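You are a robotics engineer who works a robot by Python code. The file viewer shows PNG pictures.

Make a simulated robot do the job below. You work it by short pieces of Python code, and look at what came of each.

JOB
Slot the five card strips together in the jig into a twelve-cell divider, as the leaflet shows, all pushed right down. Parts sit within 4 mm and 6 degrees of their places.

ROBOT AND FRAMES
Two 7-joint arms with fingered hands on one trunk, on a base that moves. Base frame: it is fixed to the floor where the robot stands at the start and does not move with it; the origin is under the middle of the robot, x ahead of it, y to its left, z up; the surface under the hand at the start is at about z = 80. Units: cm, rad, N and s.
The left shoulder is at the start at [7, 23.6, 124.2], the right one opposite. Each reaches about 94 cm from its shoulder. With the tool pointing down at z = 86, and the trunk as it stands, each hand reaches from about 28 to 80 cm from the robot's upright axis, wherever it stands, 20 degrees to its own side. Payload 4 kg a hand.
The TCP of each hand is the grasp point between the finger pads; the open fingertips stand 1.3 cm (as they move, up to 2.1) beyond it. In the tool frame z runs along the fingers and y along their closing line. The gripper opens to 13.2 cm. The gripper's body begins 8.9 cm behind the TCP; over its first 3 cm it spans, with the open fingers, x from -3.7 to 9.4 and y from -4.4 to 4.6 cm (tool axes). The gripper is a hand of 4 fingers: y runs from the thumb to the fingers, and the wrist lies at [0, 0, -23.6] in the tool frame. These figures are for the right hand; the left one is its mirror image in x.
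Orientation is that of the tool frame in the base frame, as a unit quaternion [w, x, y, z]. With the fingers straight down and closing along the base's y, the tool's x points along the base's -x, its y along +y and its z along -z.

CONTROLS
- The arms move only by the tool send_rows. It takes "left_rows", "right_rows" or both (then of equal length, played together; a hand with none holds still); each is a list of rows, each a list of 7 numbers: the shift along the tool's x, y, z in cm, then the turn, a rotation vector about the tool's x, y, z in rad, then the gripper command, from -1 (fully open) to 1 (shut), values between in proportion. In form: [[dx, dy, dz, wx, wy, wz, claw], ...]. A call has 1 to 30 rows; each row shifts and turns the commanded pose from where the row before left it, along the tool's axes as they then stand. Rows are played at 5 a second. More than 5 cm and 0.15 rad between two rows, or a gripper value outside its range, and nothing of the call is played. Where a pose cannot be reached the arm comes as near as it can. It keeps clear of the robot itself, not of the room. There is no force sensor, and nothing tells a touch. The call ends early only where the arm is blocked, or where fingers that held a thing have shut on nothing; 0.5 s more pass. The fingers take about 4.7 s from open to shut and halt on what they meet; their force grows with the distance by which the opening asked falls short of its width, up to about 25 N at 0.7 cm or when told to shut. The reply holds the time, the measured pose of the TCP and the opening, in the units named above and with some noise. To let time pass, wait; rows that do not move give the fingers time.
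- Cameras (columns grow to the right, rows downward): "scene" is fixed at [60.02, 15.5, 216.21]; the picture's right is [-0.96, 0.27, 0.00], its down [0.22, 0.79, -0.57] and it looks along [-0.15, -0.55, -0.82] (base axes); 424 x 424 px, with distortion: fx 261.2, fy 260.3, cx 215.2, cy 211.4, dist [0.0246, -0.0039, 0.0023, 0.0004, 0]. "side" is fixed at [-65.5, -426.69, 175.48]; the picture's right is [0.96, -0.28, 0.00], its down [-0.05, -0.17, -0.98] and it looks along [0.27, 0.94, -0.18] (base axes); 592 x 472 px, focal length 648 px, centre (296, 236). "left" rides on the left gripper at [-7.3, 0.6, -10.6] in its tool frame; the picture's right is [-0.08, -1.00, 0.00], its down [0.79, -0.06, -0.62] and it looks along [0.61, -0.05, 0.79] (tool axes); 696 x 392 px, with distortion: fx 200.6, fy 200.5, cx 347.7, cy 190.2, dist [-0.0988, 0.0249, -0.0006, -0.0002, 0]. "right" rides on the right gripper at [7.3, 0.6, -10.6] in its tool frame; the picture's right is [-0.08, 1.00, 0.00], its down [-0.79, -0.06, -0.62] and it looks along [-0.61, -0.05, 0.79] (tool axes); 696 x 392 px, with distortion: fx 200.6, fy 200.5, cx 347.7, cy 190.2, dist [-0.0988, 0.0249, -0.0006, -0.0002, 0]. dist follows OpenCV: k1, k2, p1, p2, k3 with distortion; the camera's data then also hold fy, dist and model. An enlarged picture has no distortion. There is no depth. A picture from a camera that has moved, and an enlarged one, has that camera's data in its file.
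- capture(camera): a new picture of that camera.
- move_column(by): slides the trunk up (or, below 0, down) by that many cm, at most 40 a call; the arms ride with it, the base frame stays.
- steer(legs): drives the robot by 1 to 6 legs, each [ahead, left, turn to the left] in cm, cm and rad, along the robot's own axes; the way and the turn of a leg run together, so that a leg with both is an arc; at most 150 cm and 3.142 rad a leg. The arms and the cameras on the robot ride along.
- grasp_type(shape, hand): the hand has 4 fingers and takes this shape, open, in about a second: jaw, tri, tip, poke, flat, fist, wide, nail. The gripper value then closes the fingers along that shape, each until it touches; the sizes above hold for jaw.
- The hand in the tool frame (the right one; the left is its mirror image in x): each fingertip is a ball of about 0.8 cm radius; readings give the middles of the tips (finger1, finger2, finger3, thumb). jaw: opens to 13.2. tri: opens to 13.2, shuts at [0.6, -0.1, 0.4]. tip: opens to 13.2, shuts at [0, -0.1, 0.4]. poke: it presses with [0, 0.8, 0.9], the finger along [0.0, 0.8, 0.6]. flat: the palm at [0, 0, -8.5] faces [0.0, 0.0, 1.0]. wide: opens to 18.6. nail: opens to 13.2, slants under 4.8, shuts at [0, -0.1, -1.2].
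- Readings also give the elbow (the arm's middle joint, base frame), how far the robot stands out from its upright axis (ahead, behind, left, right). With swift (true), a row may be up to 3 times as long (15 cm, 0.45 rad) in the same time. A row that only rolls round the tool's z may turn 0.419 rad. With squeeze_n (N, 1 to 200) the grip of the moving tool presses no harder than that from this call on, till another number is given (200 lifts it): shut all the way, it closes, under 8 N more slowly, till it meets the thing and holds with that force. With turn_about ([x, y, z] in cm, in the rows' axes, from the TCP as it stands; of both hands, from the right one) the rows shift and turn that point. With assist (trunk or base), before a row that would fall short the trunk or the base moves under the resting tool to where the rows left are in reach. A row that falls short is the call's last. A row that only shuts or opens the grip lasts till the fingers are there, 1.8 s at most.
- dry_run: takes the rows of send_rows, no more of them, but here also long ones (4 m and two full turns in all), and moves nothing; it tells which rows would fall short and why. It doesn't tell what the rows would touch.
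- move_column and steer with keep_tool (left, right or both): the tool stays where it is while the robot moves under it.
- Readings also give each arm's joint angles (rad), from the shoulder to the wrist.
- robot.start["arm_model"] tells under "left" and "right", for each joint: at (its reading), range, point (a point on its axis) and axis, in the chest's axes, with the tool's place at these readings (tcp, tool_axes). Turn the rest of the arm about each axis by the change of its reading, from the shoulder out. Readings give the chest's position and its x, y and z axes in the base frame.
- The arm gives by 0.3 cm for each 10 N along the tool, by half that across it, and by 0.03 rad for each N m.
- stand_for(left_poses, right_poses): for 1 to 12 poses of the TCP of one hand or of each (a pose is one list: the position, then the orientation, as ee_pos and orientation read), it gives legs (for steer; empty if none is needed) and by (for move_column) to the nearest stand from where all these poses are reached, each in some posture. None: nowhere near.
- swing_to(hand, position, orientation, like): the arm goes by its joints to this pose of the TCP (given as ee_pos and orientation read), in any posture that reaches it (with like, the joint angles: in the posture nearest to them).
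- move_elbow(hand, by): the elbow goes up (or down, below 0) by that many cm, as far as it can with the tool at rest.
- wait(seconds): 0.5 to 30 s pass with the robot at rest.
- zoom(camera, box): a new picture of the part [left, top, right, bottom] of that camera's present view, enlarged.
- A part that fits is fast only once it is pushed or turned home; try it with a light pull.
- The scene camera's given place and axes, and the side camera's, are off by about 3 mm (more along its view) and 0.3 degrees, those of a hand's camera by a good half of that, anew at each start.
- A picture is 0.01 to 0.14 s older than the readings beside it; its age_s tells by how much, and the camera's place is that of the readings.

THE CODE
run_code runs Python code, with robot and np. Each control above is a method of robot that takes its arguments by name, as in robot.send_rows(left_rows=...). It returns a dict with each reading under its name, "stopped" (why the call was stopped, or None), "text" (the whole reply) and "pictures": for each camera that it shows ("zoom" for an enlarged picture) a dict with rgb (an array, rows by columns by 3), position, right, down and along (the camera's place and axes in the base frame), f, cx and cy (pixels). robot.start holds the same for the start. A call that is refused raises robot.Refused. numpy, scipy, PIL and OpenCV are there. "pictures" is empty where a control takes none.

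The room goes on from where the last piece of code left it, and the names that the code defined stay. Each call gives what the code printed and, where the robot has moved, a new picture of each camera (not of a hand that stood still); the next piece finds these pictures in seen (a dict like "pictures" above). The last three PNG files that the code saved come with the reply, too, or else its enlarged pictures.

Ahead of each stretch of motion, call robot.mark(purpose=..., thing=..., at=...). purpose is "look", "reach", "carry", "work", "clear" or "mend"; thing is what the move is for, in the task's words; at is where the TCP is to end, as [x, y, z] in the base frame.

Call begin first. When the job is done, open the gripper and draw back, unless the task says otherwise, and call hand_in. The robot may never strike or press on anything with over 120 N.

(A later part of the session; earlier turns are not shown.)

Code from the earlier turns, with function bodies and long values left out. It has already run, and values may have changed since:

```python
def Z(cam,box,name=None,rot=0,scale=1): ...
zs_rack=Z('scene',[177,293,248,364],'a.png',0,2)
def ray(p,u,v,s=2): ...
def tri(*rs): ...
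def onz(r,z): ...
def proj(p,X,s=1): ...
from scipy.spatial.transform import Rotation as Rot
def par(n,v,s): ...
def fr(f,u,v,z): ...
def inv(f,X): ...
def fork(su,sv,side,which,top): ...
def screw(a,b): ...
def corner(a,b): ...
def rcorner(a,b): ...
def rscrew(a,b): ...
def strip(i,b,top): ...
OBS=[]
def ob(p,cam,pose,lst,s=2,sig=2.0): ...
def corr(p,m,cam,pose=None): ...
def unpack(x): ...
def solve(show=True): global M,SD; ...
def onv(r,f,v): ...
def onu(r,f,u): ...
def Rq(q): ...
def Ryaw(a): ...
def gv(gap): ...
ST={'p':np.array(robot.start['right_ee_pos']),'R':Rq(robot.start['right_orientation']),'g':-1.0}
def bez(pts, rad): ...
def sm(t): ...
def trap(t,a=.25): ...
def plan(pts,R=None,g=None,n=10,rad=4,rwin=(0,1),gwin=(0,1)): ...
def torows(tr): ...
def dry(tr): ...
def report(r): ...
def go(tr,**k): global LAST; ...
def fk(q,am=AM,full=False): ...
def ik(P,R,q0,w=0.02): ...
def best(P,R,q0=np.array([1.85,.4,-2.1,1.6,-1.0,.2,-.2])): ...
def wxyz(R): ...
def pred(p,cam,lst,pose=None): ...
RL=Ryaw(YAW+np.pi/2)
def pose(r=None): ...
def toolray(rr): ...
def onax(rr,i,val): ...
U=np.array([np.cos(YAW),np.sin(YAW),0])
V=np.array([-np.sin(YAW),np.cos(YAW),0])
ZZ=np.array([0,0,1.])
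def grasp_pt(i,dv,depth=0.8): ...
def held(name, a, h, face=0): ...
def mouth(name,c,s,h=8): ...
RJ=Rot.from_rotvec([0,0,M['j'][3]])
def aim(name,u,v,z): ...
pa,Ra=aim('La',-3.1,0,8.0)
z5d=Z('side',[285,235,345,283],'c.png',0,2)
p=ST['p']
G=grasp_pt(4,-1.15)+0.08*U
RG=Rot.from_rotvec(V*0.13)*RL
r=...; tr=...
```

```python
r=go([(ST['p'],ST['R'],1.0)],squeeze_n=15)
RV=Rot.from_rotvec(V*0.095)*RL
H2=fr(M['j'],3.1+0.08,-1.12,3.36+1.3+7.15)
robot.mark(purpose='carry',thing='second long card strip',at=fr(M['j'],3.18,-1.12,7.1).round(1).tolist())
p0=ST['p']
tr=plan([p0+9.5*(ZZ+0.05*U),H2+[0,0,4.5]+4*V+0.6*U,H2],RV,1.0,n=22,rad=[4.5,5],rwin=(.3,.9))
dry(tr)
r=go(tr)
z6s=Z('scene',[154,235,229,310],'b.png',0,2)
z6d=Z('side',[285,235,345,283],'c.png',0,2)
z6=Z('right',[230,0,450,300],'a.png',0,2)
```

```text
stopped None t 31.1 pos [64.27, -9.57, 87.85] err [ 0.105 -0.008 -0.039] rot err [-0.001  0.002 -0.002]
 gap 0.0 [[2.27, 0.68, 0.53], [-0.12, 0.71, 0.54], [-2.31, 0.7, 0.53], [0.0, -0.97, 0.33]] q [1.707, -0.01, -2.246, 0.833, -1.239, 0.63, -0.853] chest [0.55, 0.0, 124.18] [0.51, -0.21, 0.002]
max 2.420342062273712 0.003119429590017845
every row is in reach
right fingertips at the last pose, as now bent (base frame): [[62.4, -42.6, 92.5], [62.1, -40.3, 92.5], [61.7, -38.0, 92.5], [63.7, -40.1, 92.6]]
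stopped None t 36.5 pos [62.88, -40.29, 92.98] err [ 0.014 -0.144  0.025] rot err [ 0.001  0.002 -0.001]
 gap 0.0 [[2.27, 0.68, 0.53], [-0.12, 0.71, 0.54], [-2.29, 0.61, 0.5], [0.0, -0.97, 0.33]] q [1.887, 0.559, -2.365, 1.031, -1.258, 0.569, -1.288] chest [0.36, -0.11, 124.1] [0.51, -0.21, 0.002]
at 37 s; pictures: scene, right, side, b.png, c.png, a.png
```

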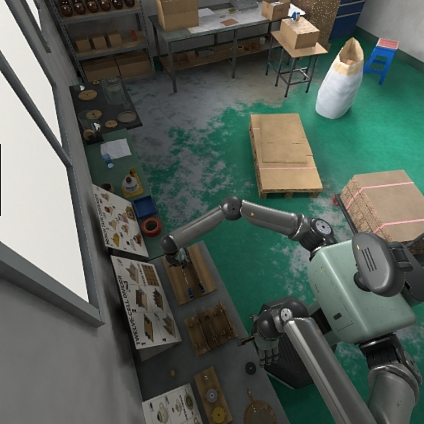

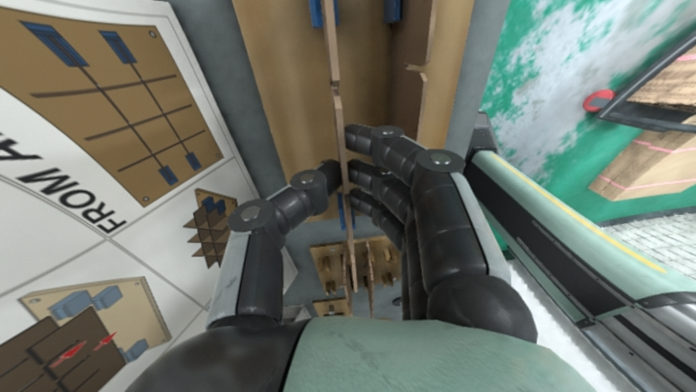

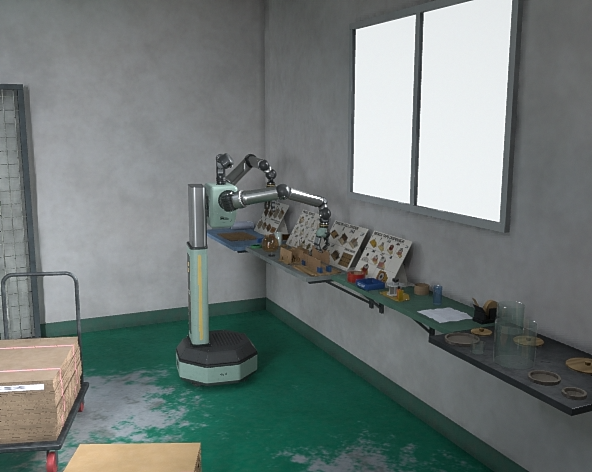

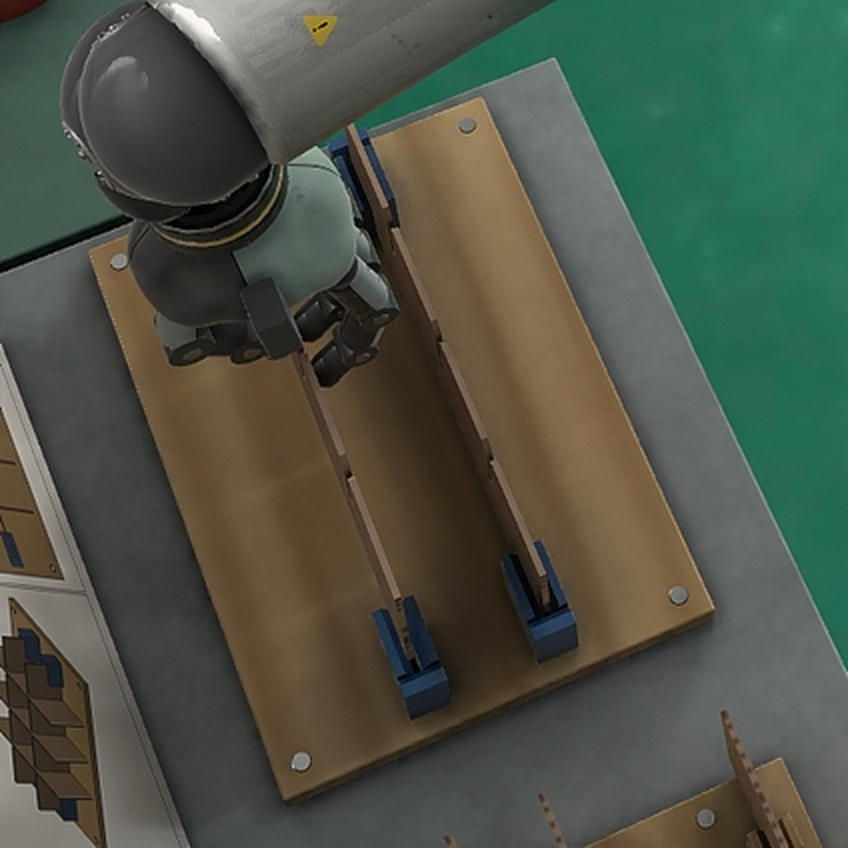

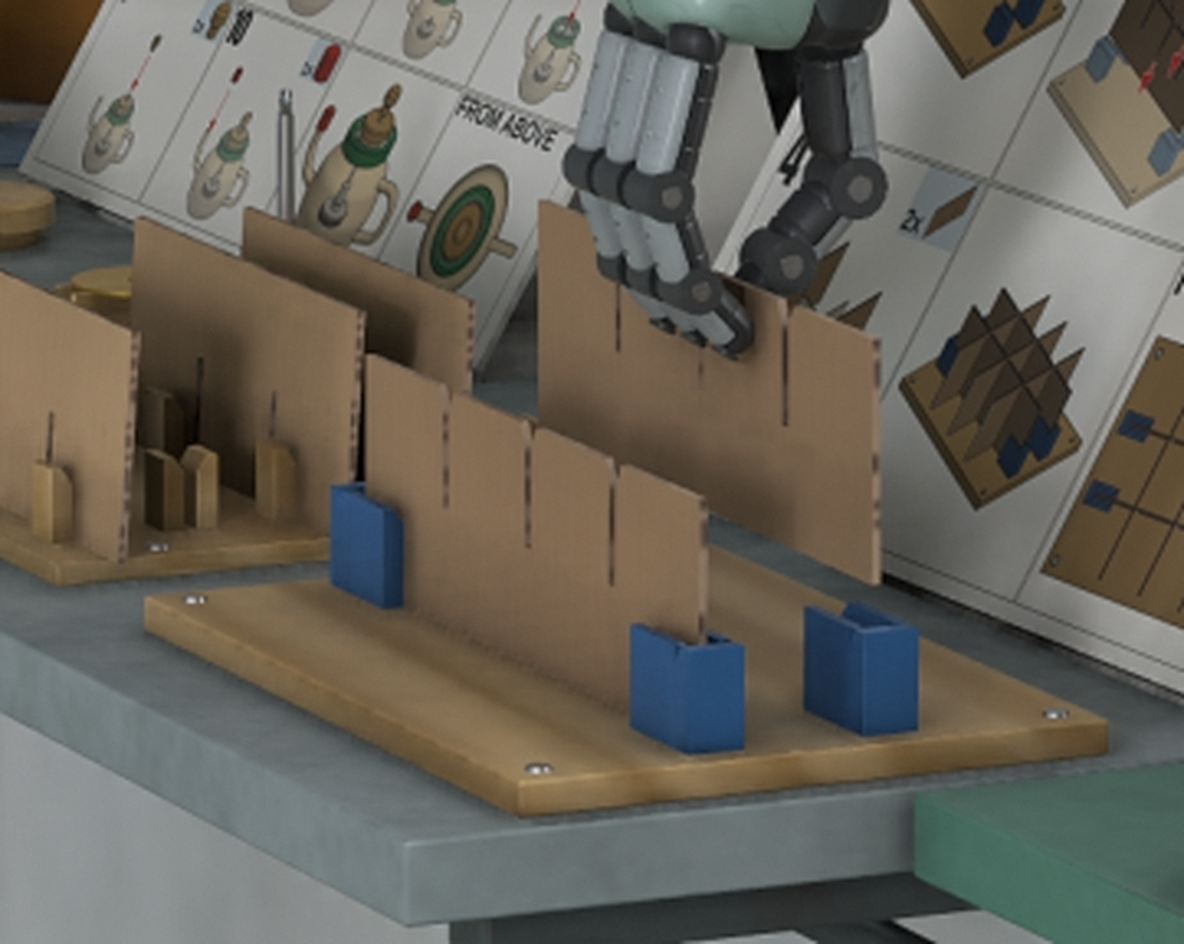

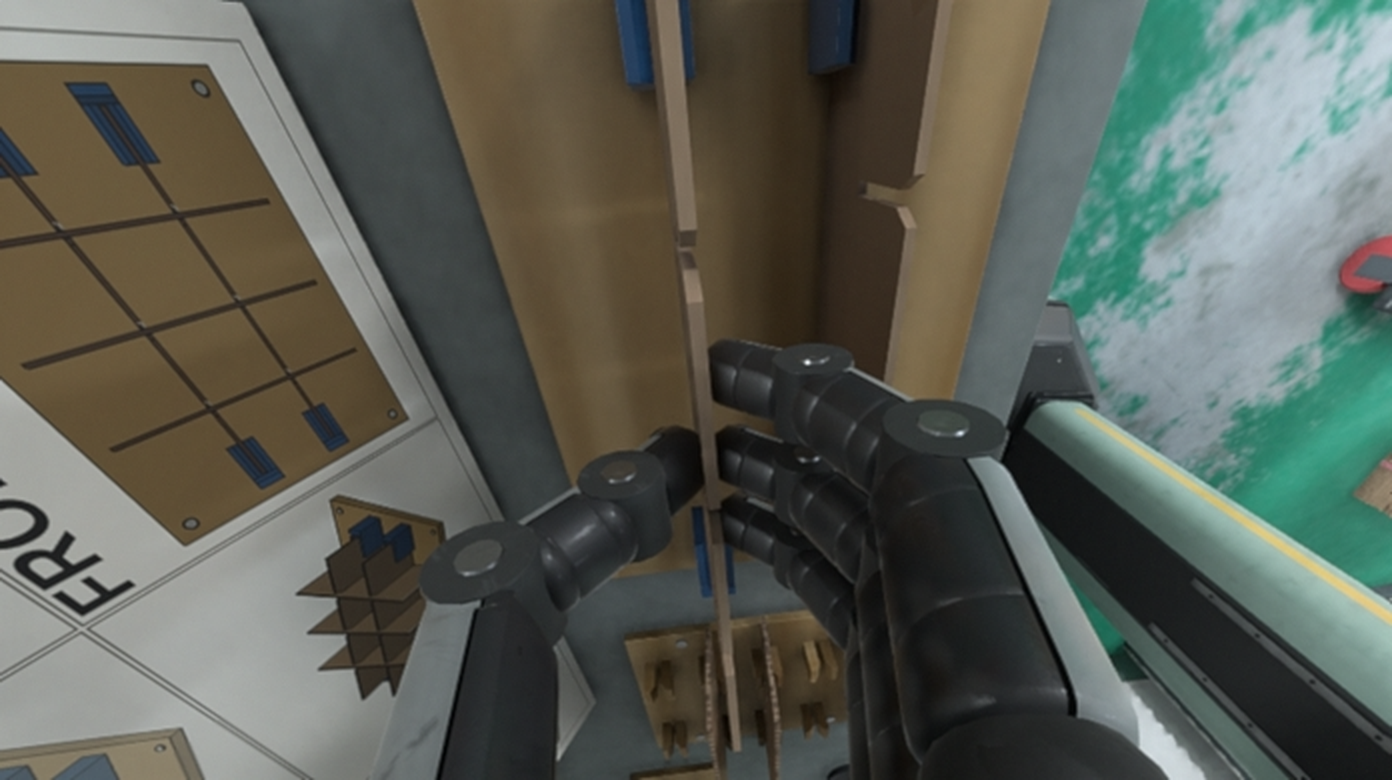

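```python
par('Lb',[3.1,0,12.7,0,0,0],[1,1,1,.05,.1,.05])
par('L1',[-3.1,0,8,0,0,0],[.3,.2,.2,.01,.05,.01])
ob(z6d,'cd',None,[(held('Lb',-12.4,8),875,339),(held('Lb',-12.4,0),877,584),(held('Lb',12.4,8,-1),538,200),(held('L1',-12.4,8),703,497),(held('L1',12.4,8,-1),366,354)])
ob(z6s,'cs',None,[(held('Lb',12.4,8),398,599),(held('Lb',12.4,0),412,658),(held('L1',12.4,8),542,573),(held('L1',-12.4,8),350,124),(screw(-1,-1),468,125)])
ob(z6,'cr','r6',[(mouth('Lb',-6.2,-1),687,231),(mouth('Lb',-6.2,1),695,303),(held('Lb',12.4,8),737,751),(mouth('Lb',0,-1),714,510),(fork(1,-1,1,'0',1),628,84),(fork(1,-1,-1,'0',1),695,78),(fork(1,1,1,'0',0),692,508),(fork(1,1,1,'2',1),701,596),(fork(1,1,-1,'2',1),734,593),(mouth('L1',-6.2,-1),920,175),(mouth('L1',-6.2,1),910,228),(rscrew(1,-1),681,644)])
solve(False);print(M['Lb'],SD['Lb'],M['L1'],M['j'],M['cr'],M['r6'])
for a in (-12.4,12.4): print(inv(M['j'],held('Lb',a,0)(M)))
print(inv(M['j'],pose()[0]),inv(M['j'],ST['p']))
```

```text
rms 0.6355013928683364 bad [(143, 682, 753, array([2.7, 1.1])), (197, 350, 124, array([-2.9, -6.7]))]
[ 3.13   0.018 12.693  0.003 -0.012 -0.006] [0.033 0.036 0.042 0.003 0.008 0.003] [-3.076  0.026  7.991  0.001 -0.001  0.002] [ 59.559 -39.456  81.103   0.144] [0.085 0.04  0.499 0.002 0.001 0.   ] [ 0.028 -0.042 -0.067  0.001  0.001  0.   ]
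[  3.151 -12.357   4.654]
[ 3.301 12.443  4.733]
[ 3.167 -1.302 11.877] [ 3.173 -1.158 11.853]
at 37 s; pictures: none, as the robot has not moved
```

```python
OBS.pop(197);solve(False);print(M['Lb'],M['L1'],M['j'])
RJ=Rot.from_rotvec([0,0,M['j'][3]])
pa,Ra=aim('Lb',3.1,0,8.0)
print(inv(M['j'],pa),(Ra*RL.inv()).as_rotvec())
tr=plan([pa+[0,0,4.1],pa-[0,0,0.35]],Ra,1.0,n=14,rad=.3,rwin=(0,.25))
r=go(tr)
z7=Z('right',[230,0,450,300],'a.png',0,1)
z7d=Z('side',[285,235,345,283],'c.png',0,2)
pred(z7d,'cd',[('top%d'%b,(lambda m,b=b: fr(m['j'],3.1,b*12.4,8))) for b in (-1,1)])
```

```text
rms 0.5206111732379958 bad [(143, 682, 753, array([2.6, 1.1]))]
[ 3.127  0.007 12.692  0.003 -0.012 -0.006] [-3.063 -0.008  8.022 -0.001 -0.001  0.004] [ 59.552 -39.452  81.115   0.144]
[ 3.149 -1.172  7.151] [-0.019  0.105  0.006]
stopped None t 39.5 pos [62.81, -40.28, 88.23] err [-0.027 -0.12   0.314] rot err [ 0.002  0.001 -0.005]
 gap 0.0 [[2.27, 0.68, 0.53], [-0.12, 0.71, 0.54], [-2.29, 0.61, 0.5], [0.0, -0.97, 0.33]] q [1.763, 0.546, -2.307, 0.958, -1.234, 0.518, -1.307] chest [0.35, 0.0, 124.18] [0.51, -0.21, 0.002]
top-1 [876. 482.]; top1 [538. 338.];
at 40 s; pictures: scene, right, side, a.png, c.png
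```

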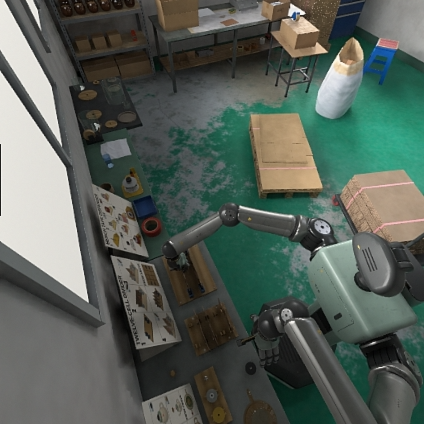

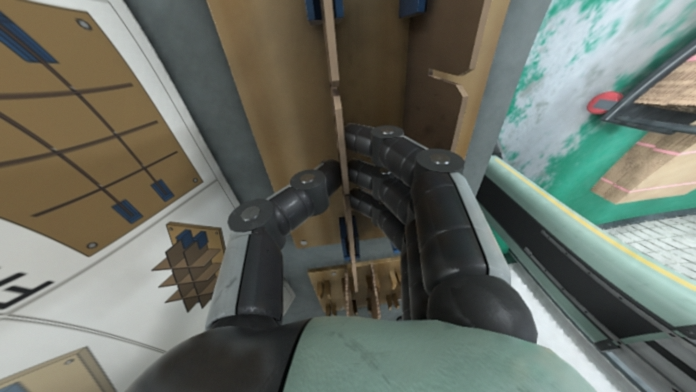

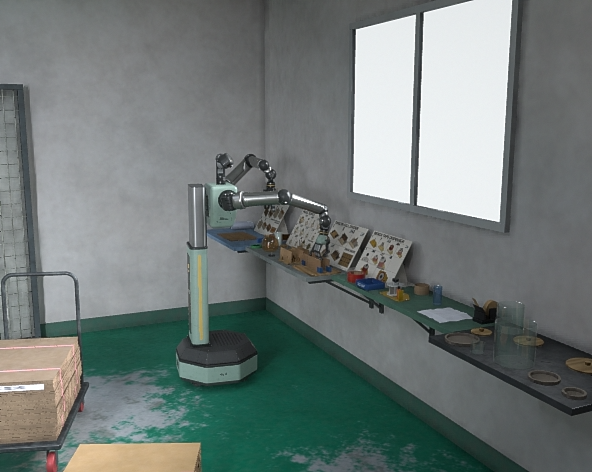

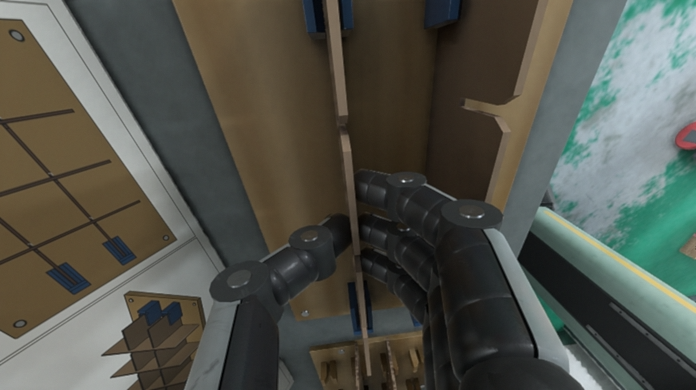

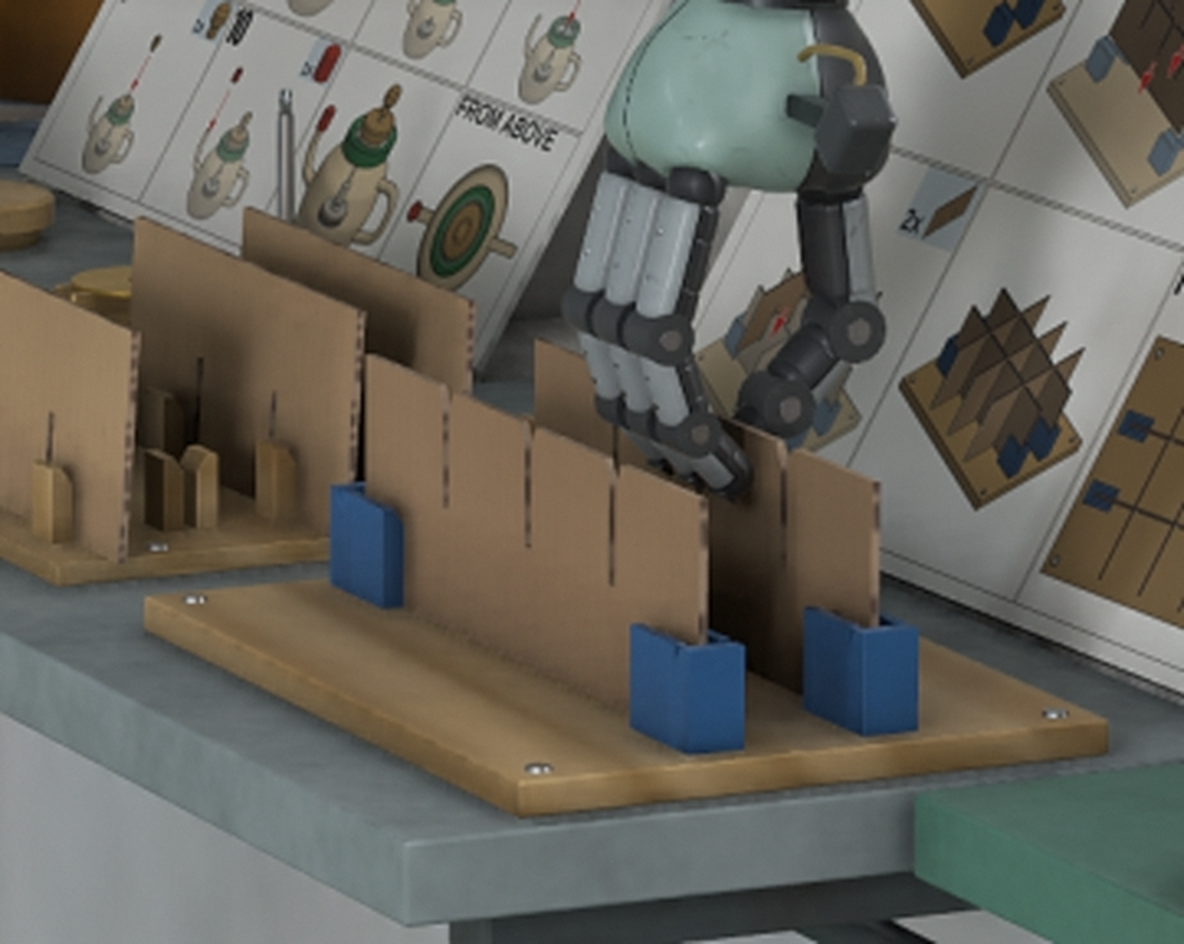

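```python
robot.mark(purpose='clear',thing='second long card strip',at=(ST['p']+[0,0,.3]).round(1).tolist())
p=ST['p']
r=go([(p+[0,0,.3],ST['R'],1.0),(p+[0,0,.3],ST['R'],gv(1.8))])
G=grasp_pt(3,0,0.35)+0.04*U
robot.mark(purpose='reach',thing='first short card strip',at=G.round(1).tolist())
RG=Rot.from_rotvec(V*0.14)*RL
if r['right_finger_gap']>1.2:
    tr=plan([ST['p']+[0,0,6],G+[0,0,6]+.35*U,G],RG,gv(1.8),n=22,rad=[4,4],rwin=(.2,.8))
    dry(tr)
    r=go(tr)
    z3=Z('right',[230,60,450,260],'a.png',0,2)
    z8s=Z('scene',[154,235,229,310],'b.png',0,2)
```

```text
stopped None t 41.0 pos [62.76, -40.32, 88.23] err [-0.077 -0.16   0.014] rot err [ 0.002  0.004 -0.005]
 gap 1.79 [[2.3, 1.69, 0.48], [0.04, 1.73, 0.51], [-2.31, 1.68, 0.48], [-0.02, -1.87, 0.28]] q [1.766, 0.55, -2.307, 0.963, -1.236, 0.517, -1.306] chest [0.51, -0.15, 124.21] [0.51, -0.21, 0.002]
max 2.4457823531295078 0.00301499820967101
every row is in reach
right fingertips at the last pose, as now bent (base frame): [[58.4, -11.5, 88.0], [58.1, -9.3, 88.0], [57.7, -7.0, 88.0], [61.6, -8.7, 87.7]]
stopped None t 46.4 pos [59.93, -9.03, 88.39] err [ 0.099 -0.076  0.079] rot err [0.    0.001 0.003]
 gap 1.83 [[2.3, 1.69, 0.48], [0.04, 1.73, 0.51], [-2.31, 1.68, 0.48], [-0.02, -1.87, 0.28]] q [1.759, 0.115, -2.147, 1.143, -1.223, 0.499, -0.693] chest [0.44, 0.05, 124.25] [0.51, -0.21, 0.002]
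at 46 s; pictures: scene, right, side, a.png, b.png
```

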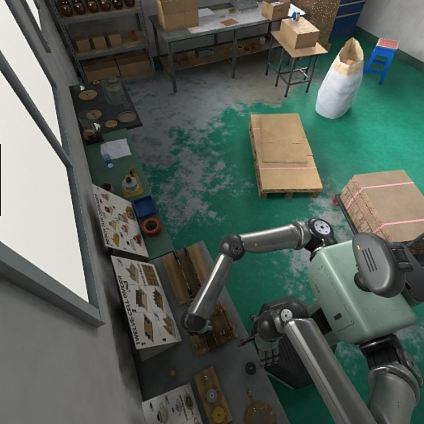

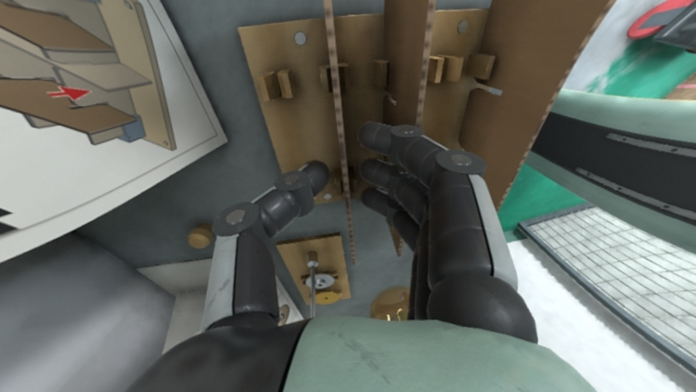

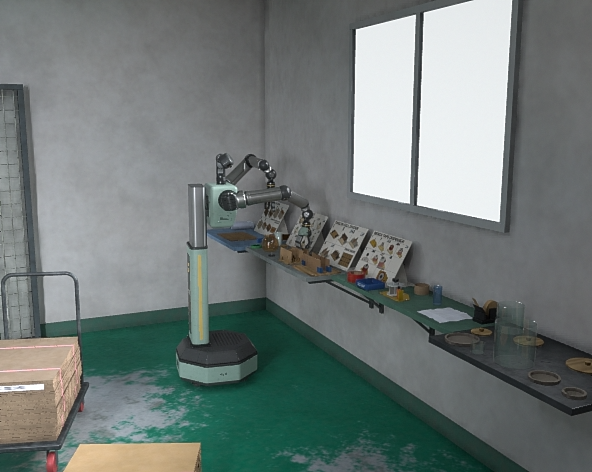

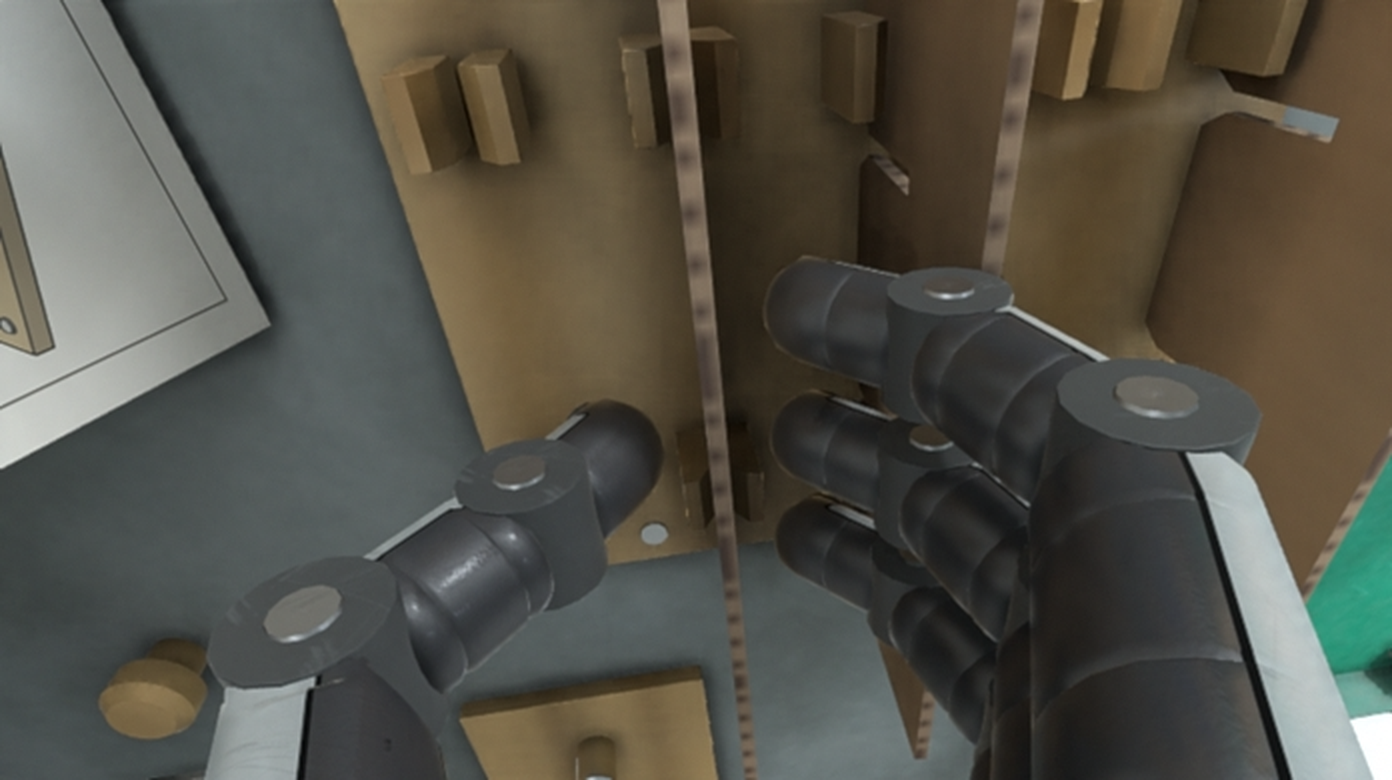

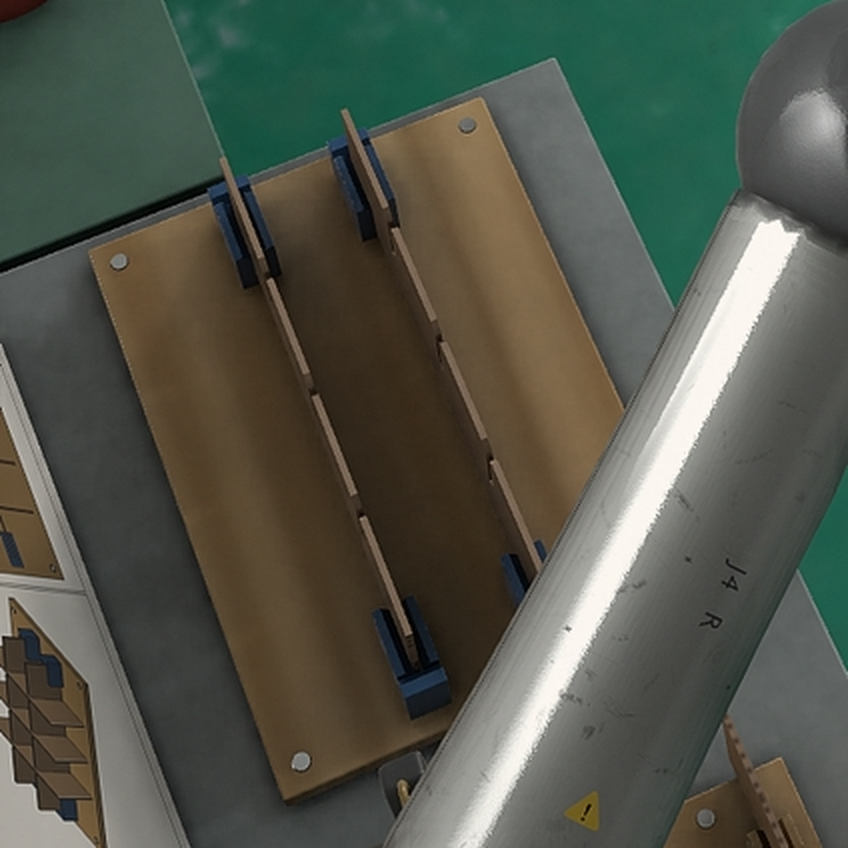

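```python
par('L2',[3.1,0,8,0,0,0],[.3,.2,.05,.003,.03,.01])
ob(z7d,'cd',None,[(held('L2',-12.4,8),875,483),(held('L2',12.4,8,-1),534,339)])
ob(z8s,'cs',None,[(held('L2',12.4,8),409,633),(held('L2',-12.4,8),223,158),(held('L1',-12.4,8),344,110)])
r=go([(ST['p'],ST['R'],1.0)],squeeze_n=15)
RS=Rot.from_rotvec([0,0,-np.pi/2])*Rot.from_rotvec(V*0.10)*RL
def carry_short(v,n=26,rw=.3):
    H=fr(M['j'],0,v-0.03,8+1.0+7.7);p0=ST['p']
    tr=plan([p0+11.3*(ZZ+0.045*U),H+[0,0,1.8]+2.5*V,H],RS,1.0,n=n,rad=[3.5,3],rwin=(rw,.97))
    for p,R,g in tr[:12]: print(p.round(1),round((R*ST['R'].inv()).magnitude(),2),end=' | ')
    print();dry(tr);return tr
tr=carry_short(0)
```

```text
stopped None t 47.7 pos [59.92, -9.03, 88.38] err [ 0.089 -0.076  0.069] rot err [0.    0.001 0.003]
 gap 0.02 [[2.32, 0.75, 0.47], [0.01, 0.7, 0.55], [-2.35, 0.71, 0.42], [0.0, -0.88, 0.32]] q [1.759, 0.115, -2.147, 1.143, -1.223, 0.501, -0.693] chest [0.44, 0.05, 124.25] [0.51, -0.21, 0.002]
[59.8 -9.  88.5] 0.0 | [59.9 -8.9 89. ] 0.0 | [59.9 -8.9 89.8] 0.0 | [59.9 -8.9 90.9] 0.0 | [60.  -8.9 92.4] 0.0 | [60.1 -8.9 94.1] 0.0 | [60.2 -8.9 96.2] 0.0 | [60.3 -9.4 98.2] 0.0 | [ 60.2 -11.   99.4] 0.03 | [ 60.2 -13.1  99.6] 0.1 | [ 60.1 -15.2  99.6] 0.2 | [ 60.  -17.3  99.6] 0.31 | 
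max 2.102649340165177 0.10611172239312985
every row is in reach
right fingertips at the last pose, as now bent (base frame): [[57.1, -39.1, 97.4], [59.4, -38.8, 97.4], [61.6, -38.5, 97.4], [59.6, -40.4, 97.4]]
at 48 s; pictures: scene, right, side
```

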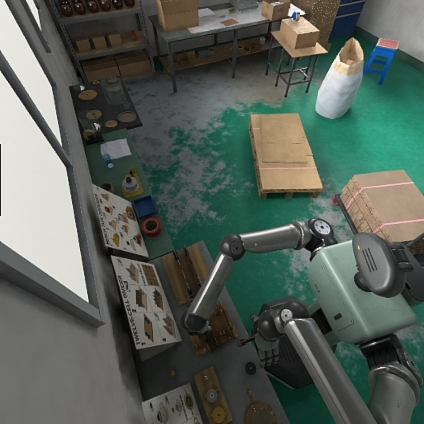

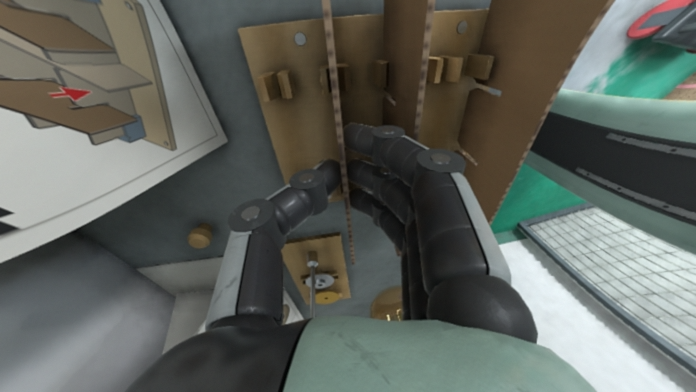

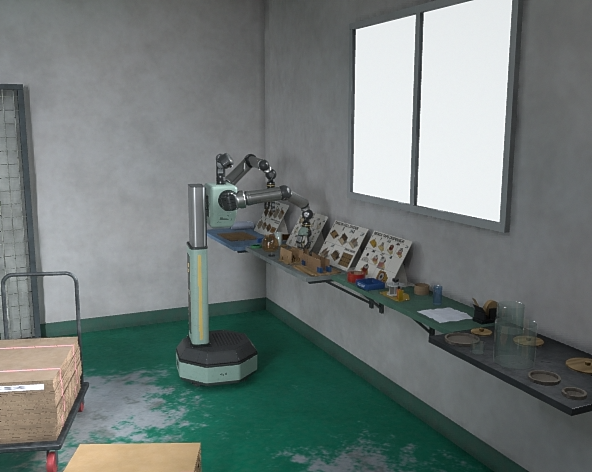

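```python
robot.mark(purpose='carry',thing='first short card strip',at=fr(M['j'],0,0,9.2).round(1).tolist())
r=go(tr)
z9s=Z('scene',[154,235,229,310],'b.png',0,2)
z9d=Z('side',[285,228,345,276],'c.png',0,2)
z9=Z('right',[230,0,450,280],'a.png',0,2)
```

```text
stopped None t 53.8 pos [59.54, -39.56, 97.82] err [-0.017 -0.079  0.005] rot err [0.002 0.001 0.003]
 gap 0.02 [[2.32, 0.75, 0.47], [0.01, 0.7, 0.55], [-2.35, 0.71, 0.42], [0.0, -0.88, 0.32]] q [1.99, 0.815, -2.164, 1.312, -1.337, 0.442, 0.314] chest [0.42, -0.13, 124.1] [0.51, -0.21, 0.002]
at 54 s; pictures: scene, right, side, b.png, c.png, a.png
```

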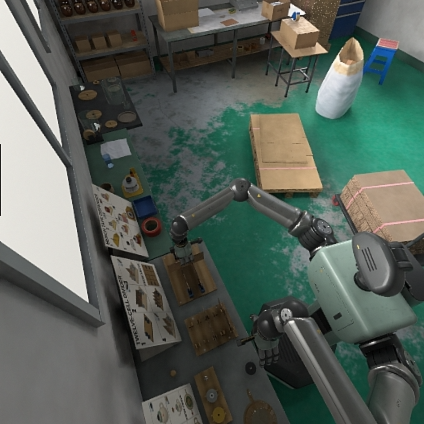

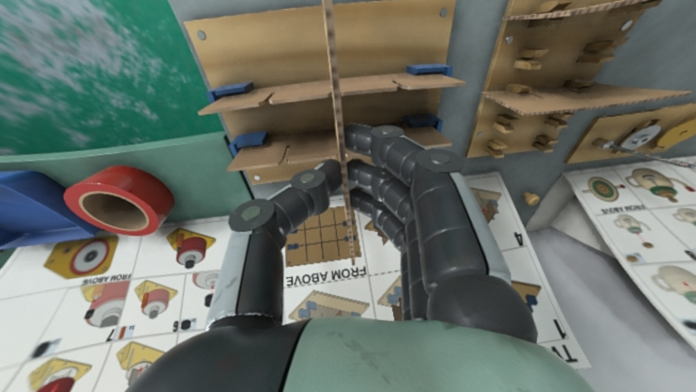

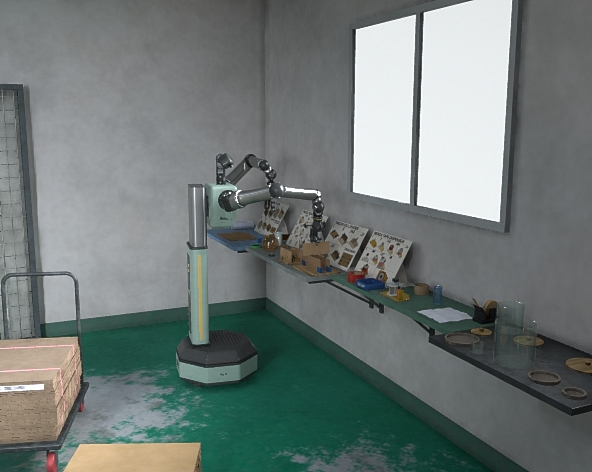

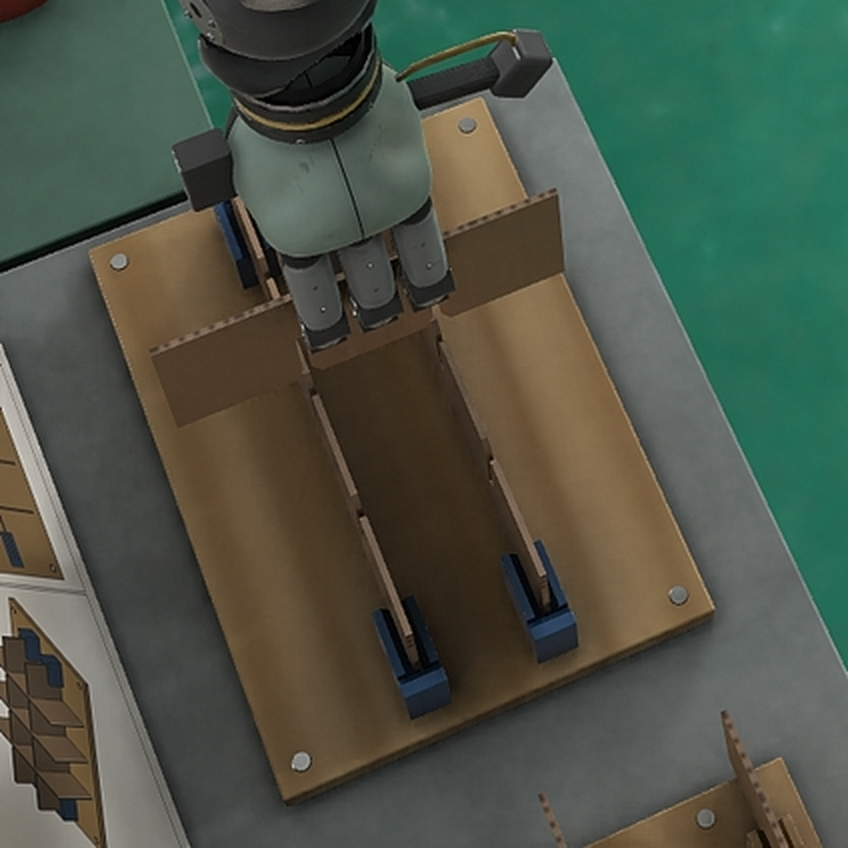

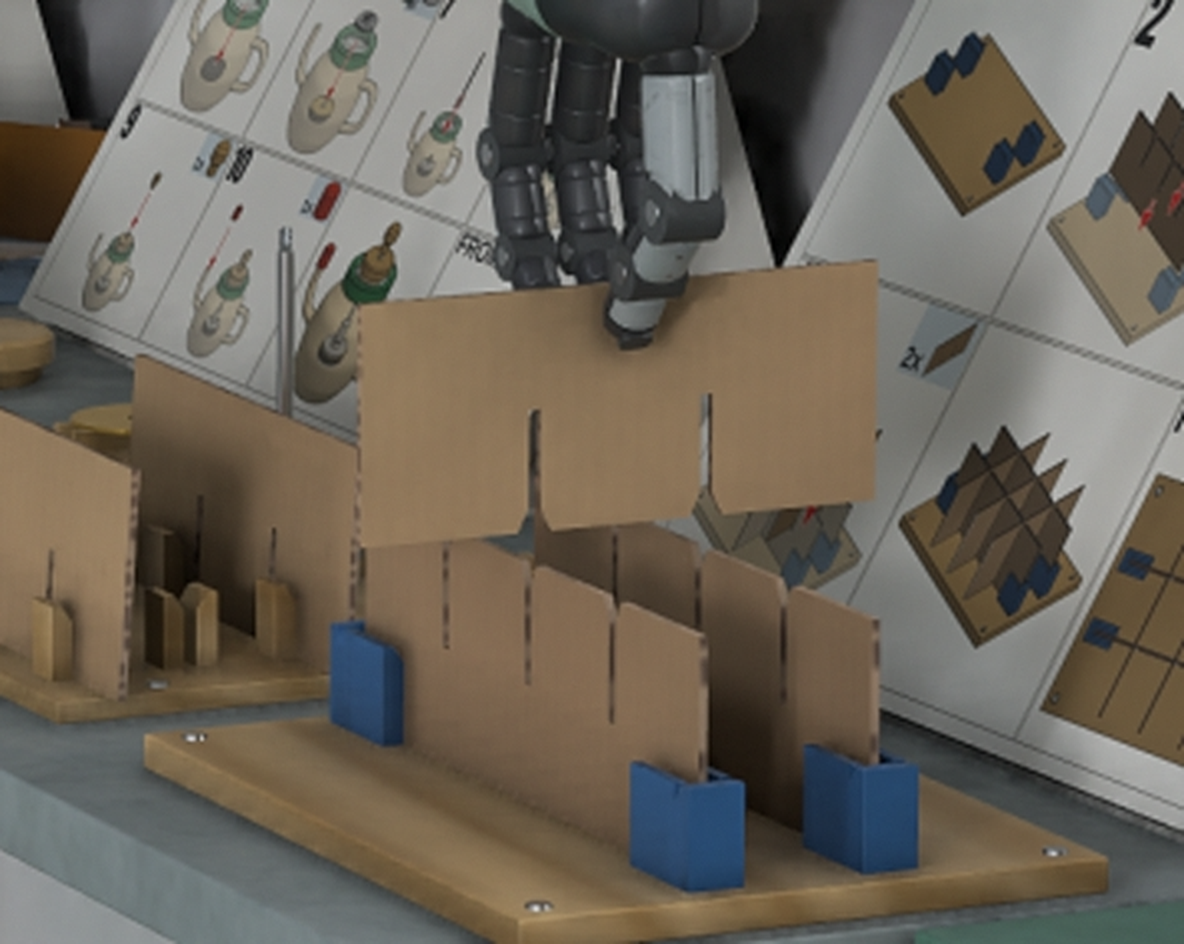

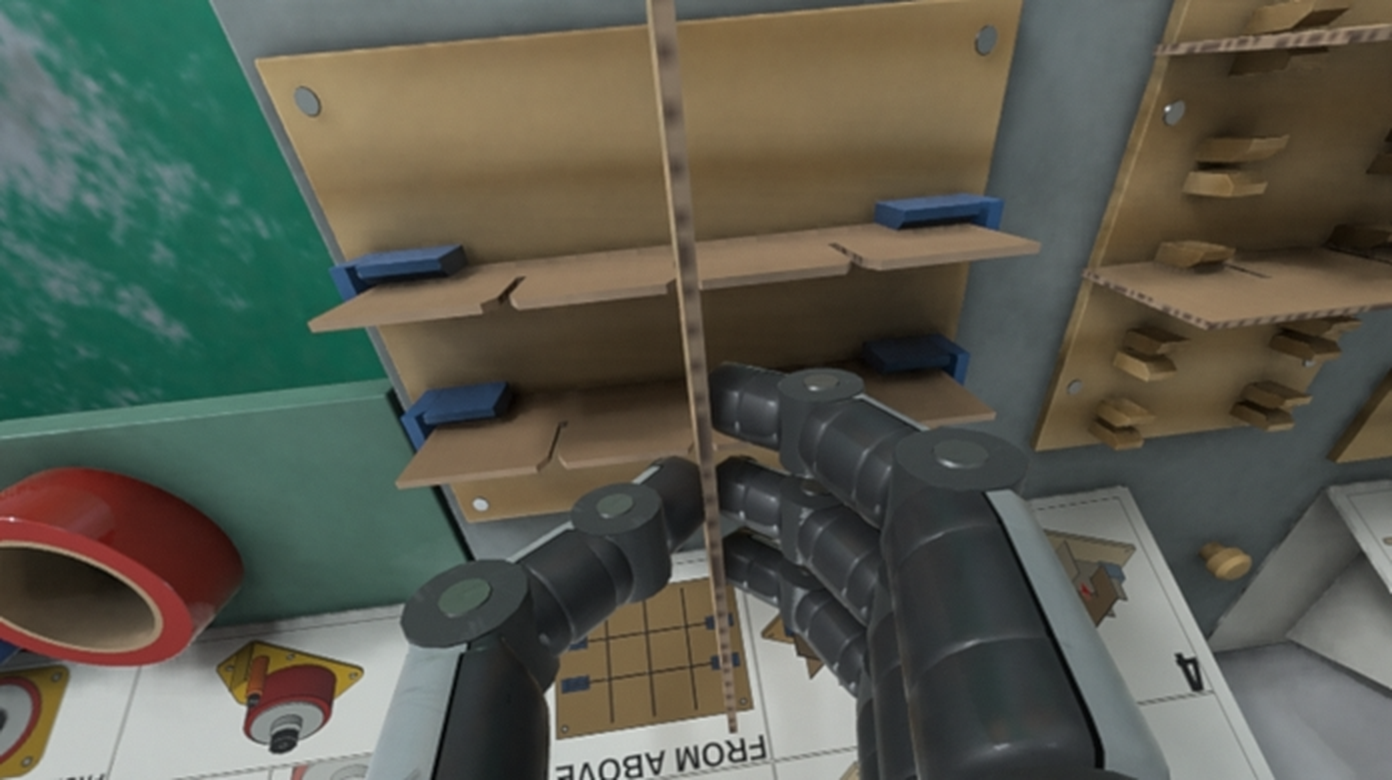

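```python
NF=[0]
def along(name,h,face,a0):
    NF[0]+=1;k='f%d'%NF[0];par(k,a0,3)
    return lambda m: held(name,m[k],h,face)(m)
par('Sa',[0,0,17,0,0,0],[1,1,1,.1,.05,.05])
ob(z9d,'cd',None,[(held('Sa',-9.3,8),359,306),(held('Sa',-9.3,0),359,548),(held('Sa',9.3,8,-1),878,262),(held('Sa',9.3,0,-1),875,498)])
ob(z9s,'cs',None,[(held('Sa',-9.3,8),555,191),(held('Sa',-9.3,0,1),564,271),(held('Sa',9.3,8),150,352),(held('Sa',9.3,0,1),178,428)])
ob(z9,'cr','r9',[(screw(-1,-1),307,101),(screw(-1,1),986,40),(screw(1,-1),481,505),(rscrew(-1,-1),1174,112),(held('L1',-12.4,8),311,328),(held('L1',12.4,8),1040,248),(held('L2',-12.4,8),399,485),(held('L2',12.4,8),995,416),(held('Sa',9.3,8),732,732),(along('Sa',8,1,-9),675,2),(along('Sa',0,-1,-9),646,2),(mouth('L1',0,-1),667,289),(mouth('L1',-6.2,-1),484,310),(mouth('L1',-6.2,1),518,306)])
solve(False);print(M['Sa'],SD['Sa'],M['L1'],M['L2'],M['j'],M['cr'],M['r9'])
for a in (-3.1,3.1): print(inv(M['j'],held('Sa',a,0)(M)))
print(inv(M['j'],pose()[0]),inv(M['j'],ST['p']))
z9a=Z('right',[295,70,390,170],'a.png',0,2)
```

```text
rms 0.505297884614177 bad [(143, 682, 753, array([2.7, 1.2]))]
[-0.063 -0.187 17.049  0.007 -0.003 -0.006] [0.04  0.041 0.039 0.006 0.003 0.003] [-3.073  0.006  8.014 -0.001 -0.     0.003] [ 3.102  0.035  7.982  0.001 -0.    -0.001] [ 59.548 -39.422  81.07    0.144] [0.082 0.064 0.522 0.002 0.001 0.   ] [-0.015  0.044 -0.016 -0.001  0.     0.   ]
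[-3.137 -0.114  9.039]
[ 3.062 -0.148  9.059]
[-0.027 -0.136 16.75 ] [ 0.    -0.061 16.745]
at 54 s; pictures: a.png
```

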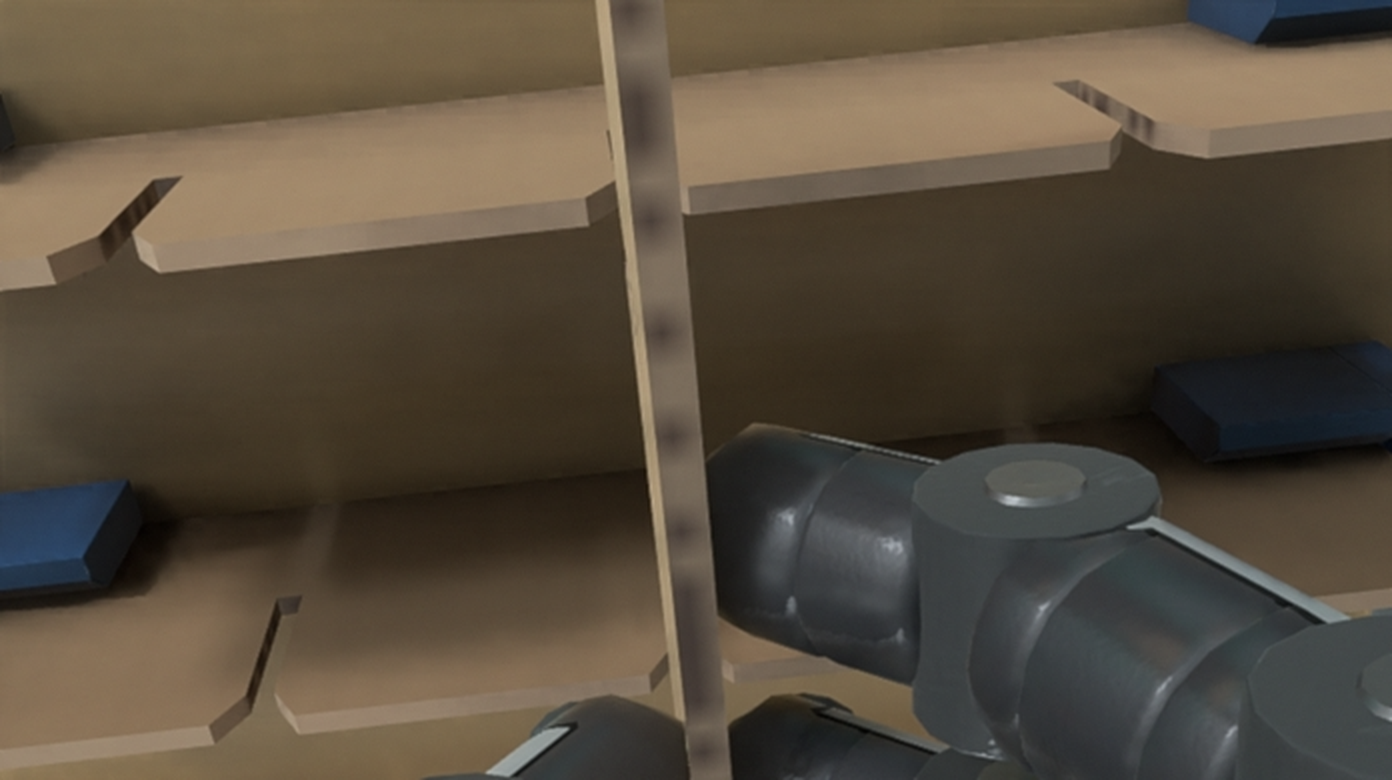

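```python
pa,Ra=aim('Sa',0.01,0.02,9.4)
print(inv(M['j'],pa))
tr=plan([pa+[0,0,7.2],pa],Ra,1.0,n=18,rad=.3,rwin=(0,.2))
r=go(tr)
z10s=Z('scene',[154,235,229,310],'b.png',0,2)
z10d=Z('side',[285,228,345,276],'c.png',0,2)
z10=Z('right',[230,0,450,280],'a.png',0,2)
```

```text
[0.071 0.145 9.095]
stopped None t 57.7 pos [59.53, -39.37, 89.99] err [-0.068 -0.102 -0.175] rot err [ 0.003  0.002 -0.003]
 gap 0.02 [[2.32, 0.75, 0.47], [0.01, 0.7, 0.55], [-2.35, 0.71, 0.42], [0.0, -0.88, 0.32]] q [1.855, 0.808, -2.187, 1.309, -1.192, 0.384, 0.354] chest [0.39, -0.08, 124.17] [0.51, -0.21, 0.002]
at 58 s; pictures: scene, right, side, b.png, c.png, a.png
```

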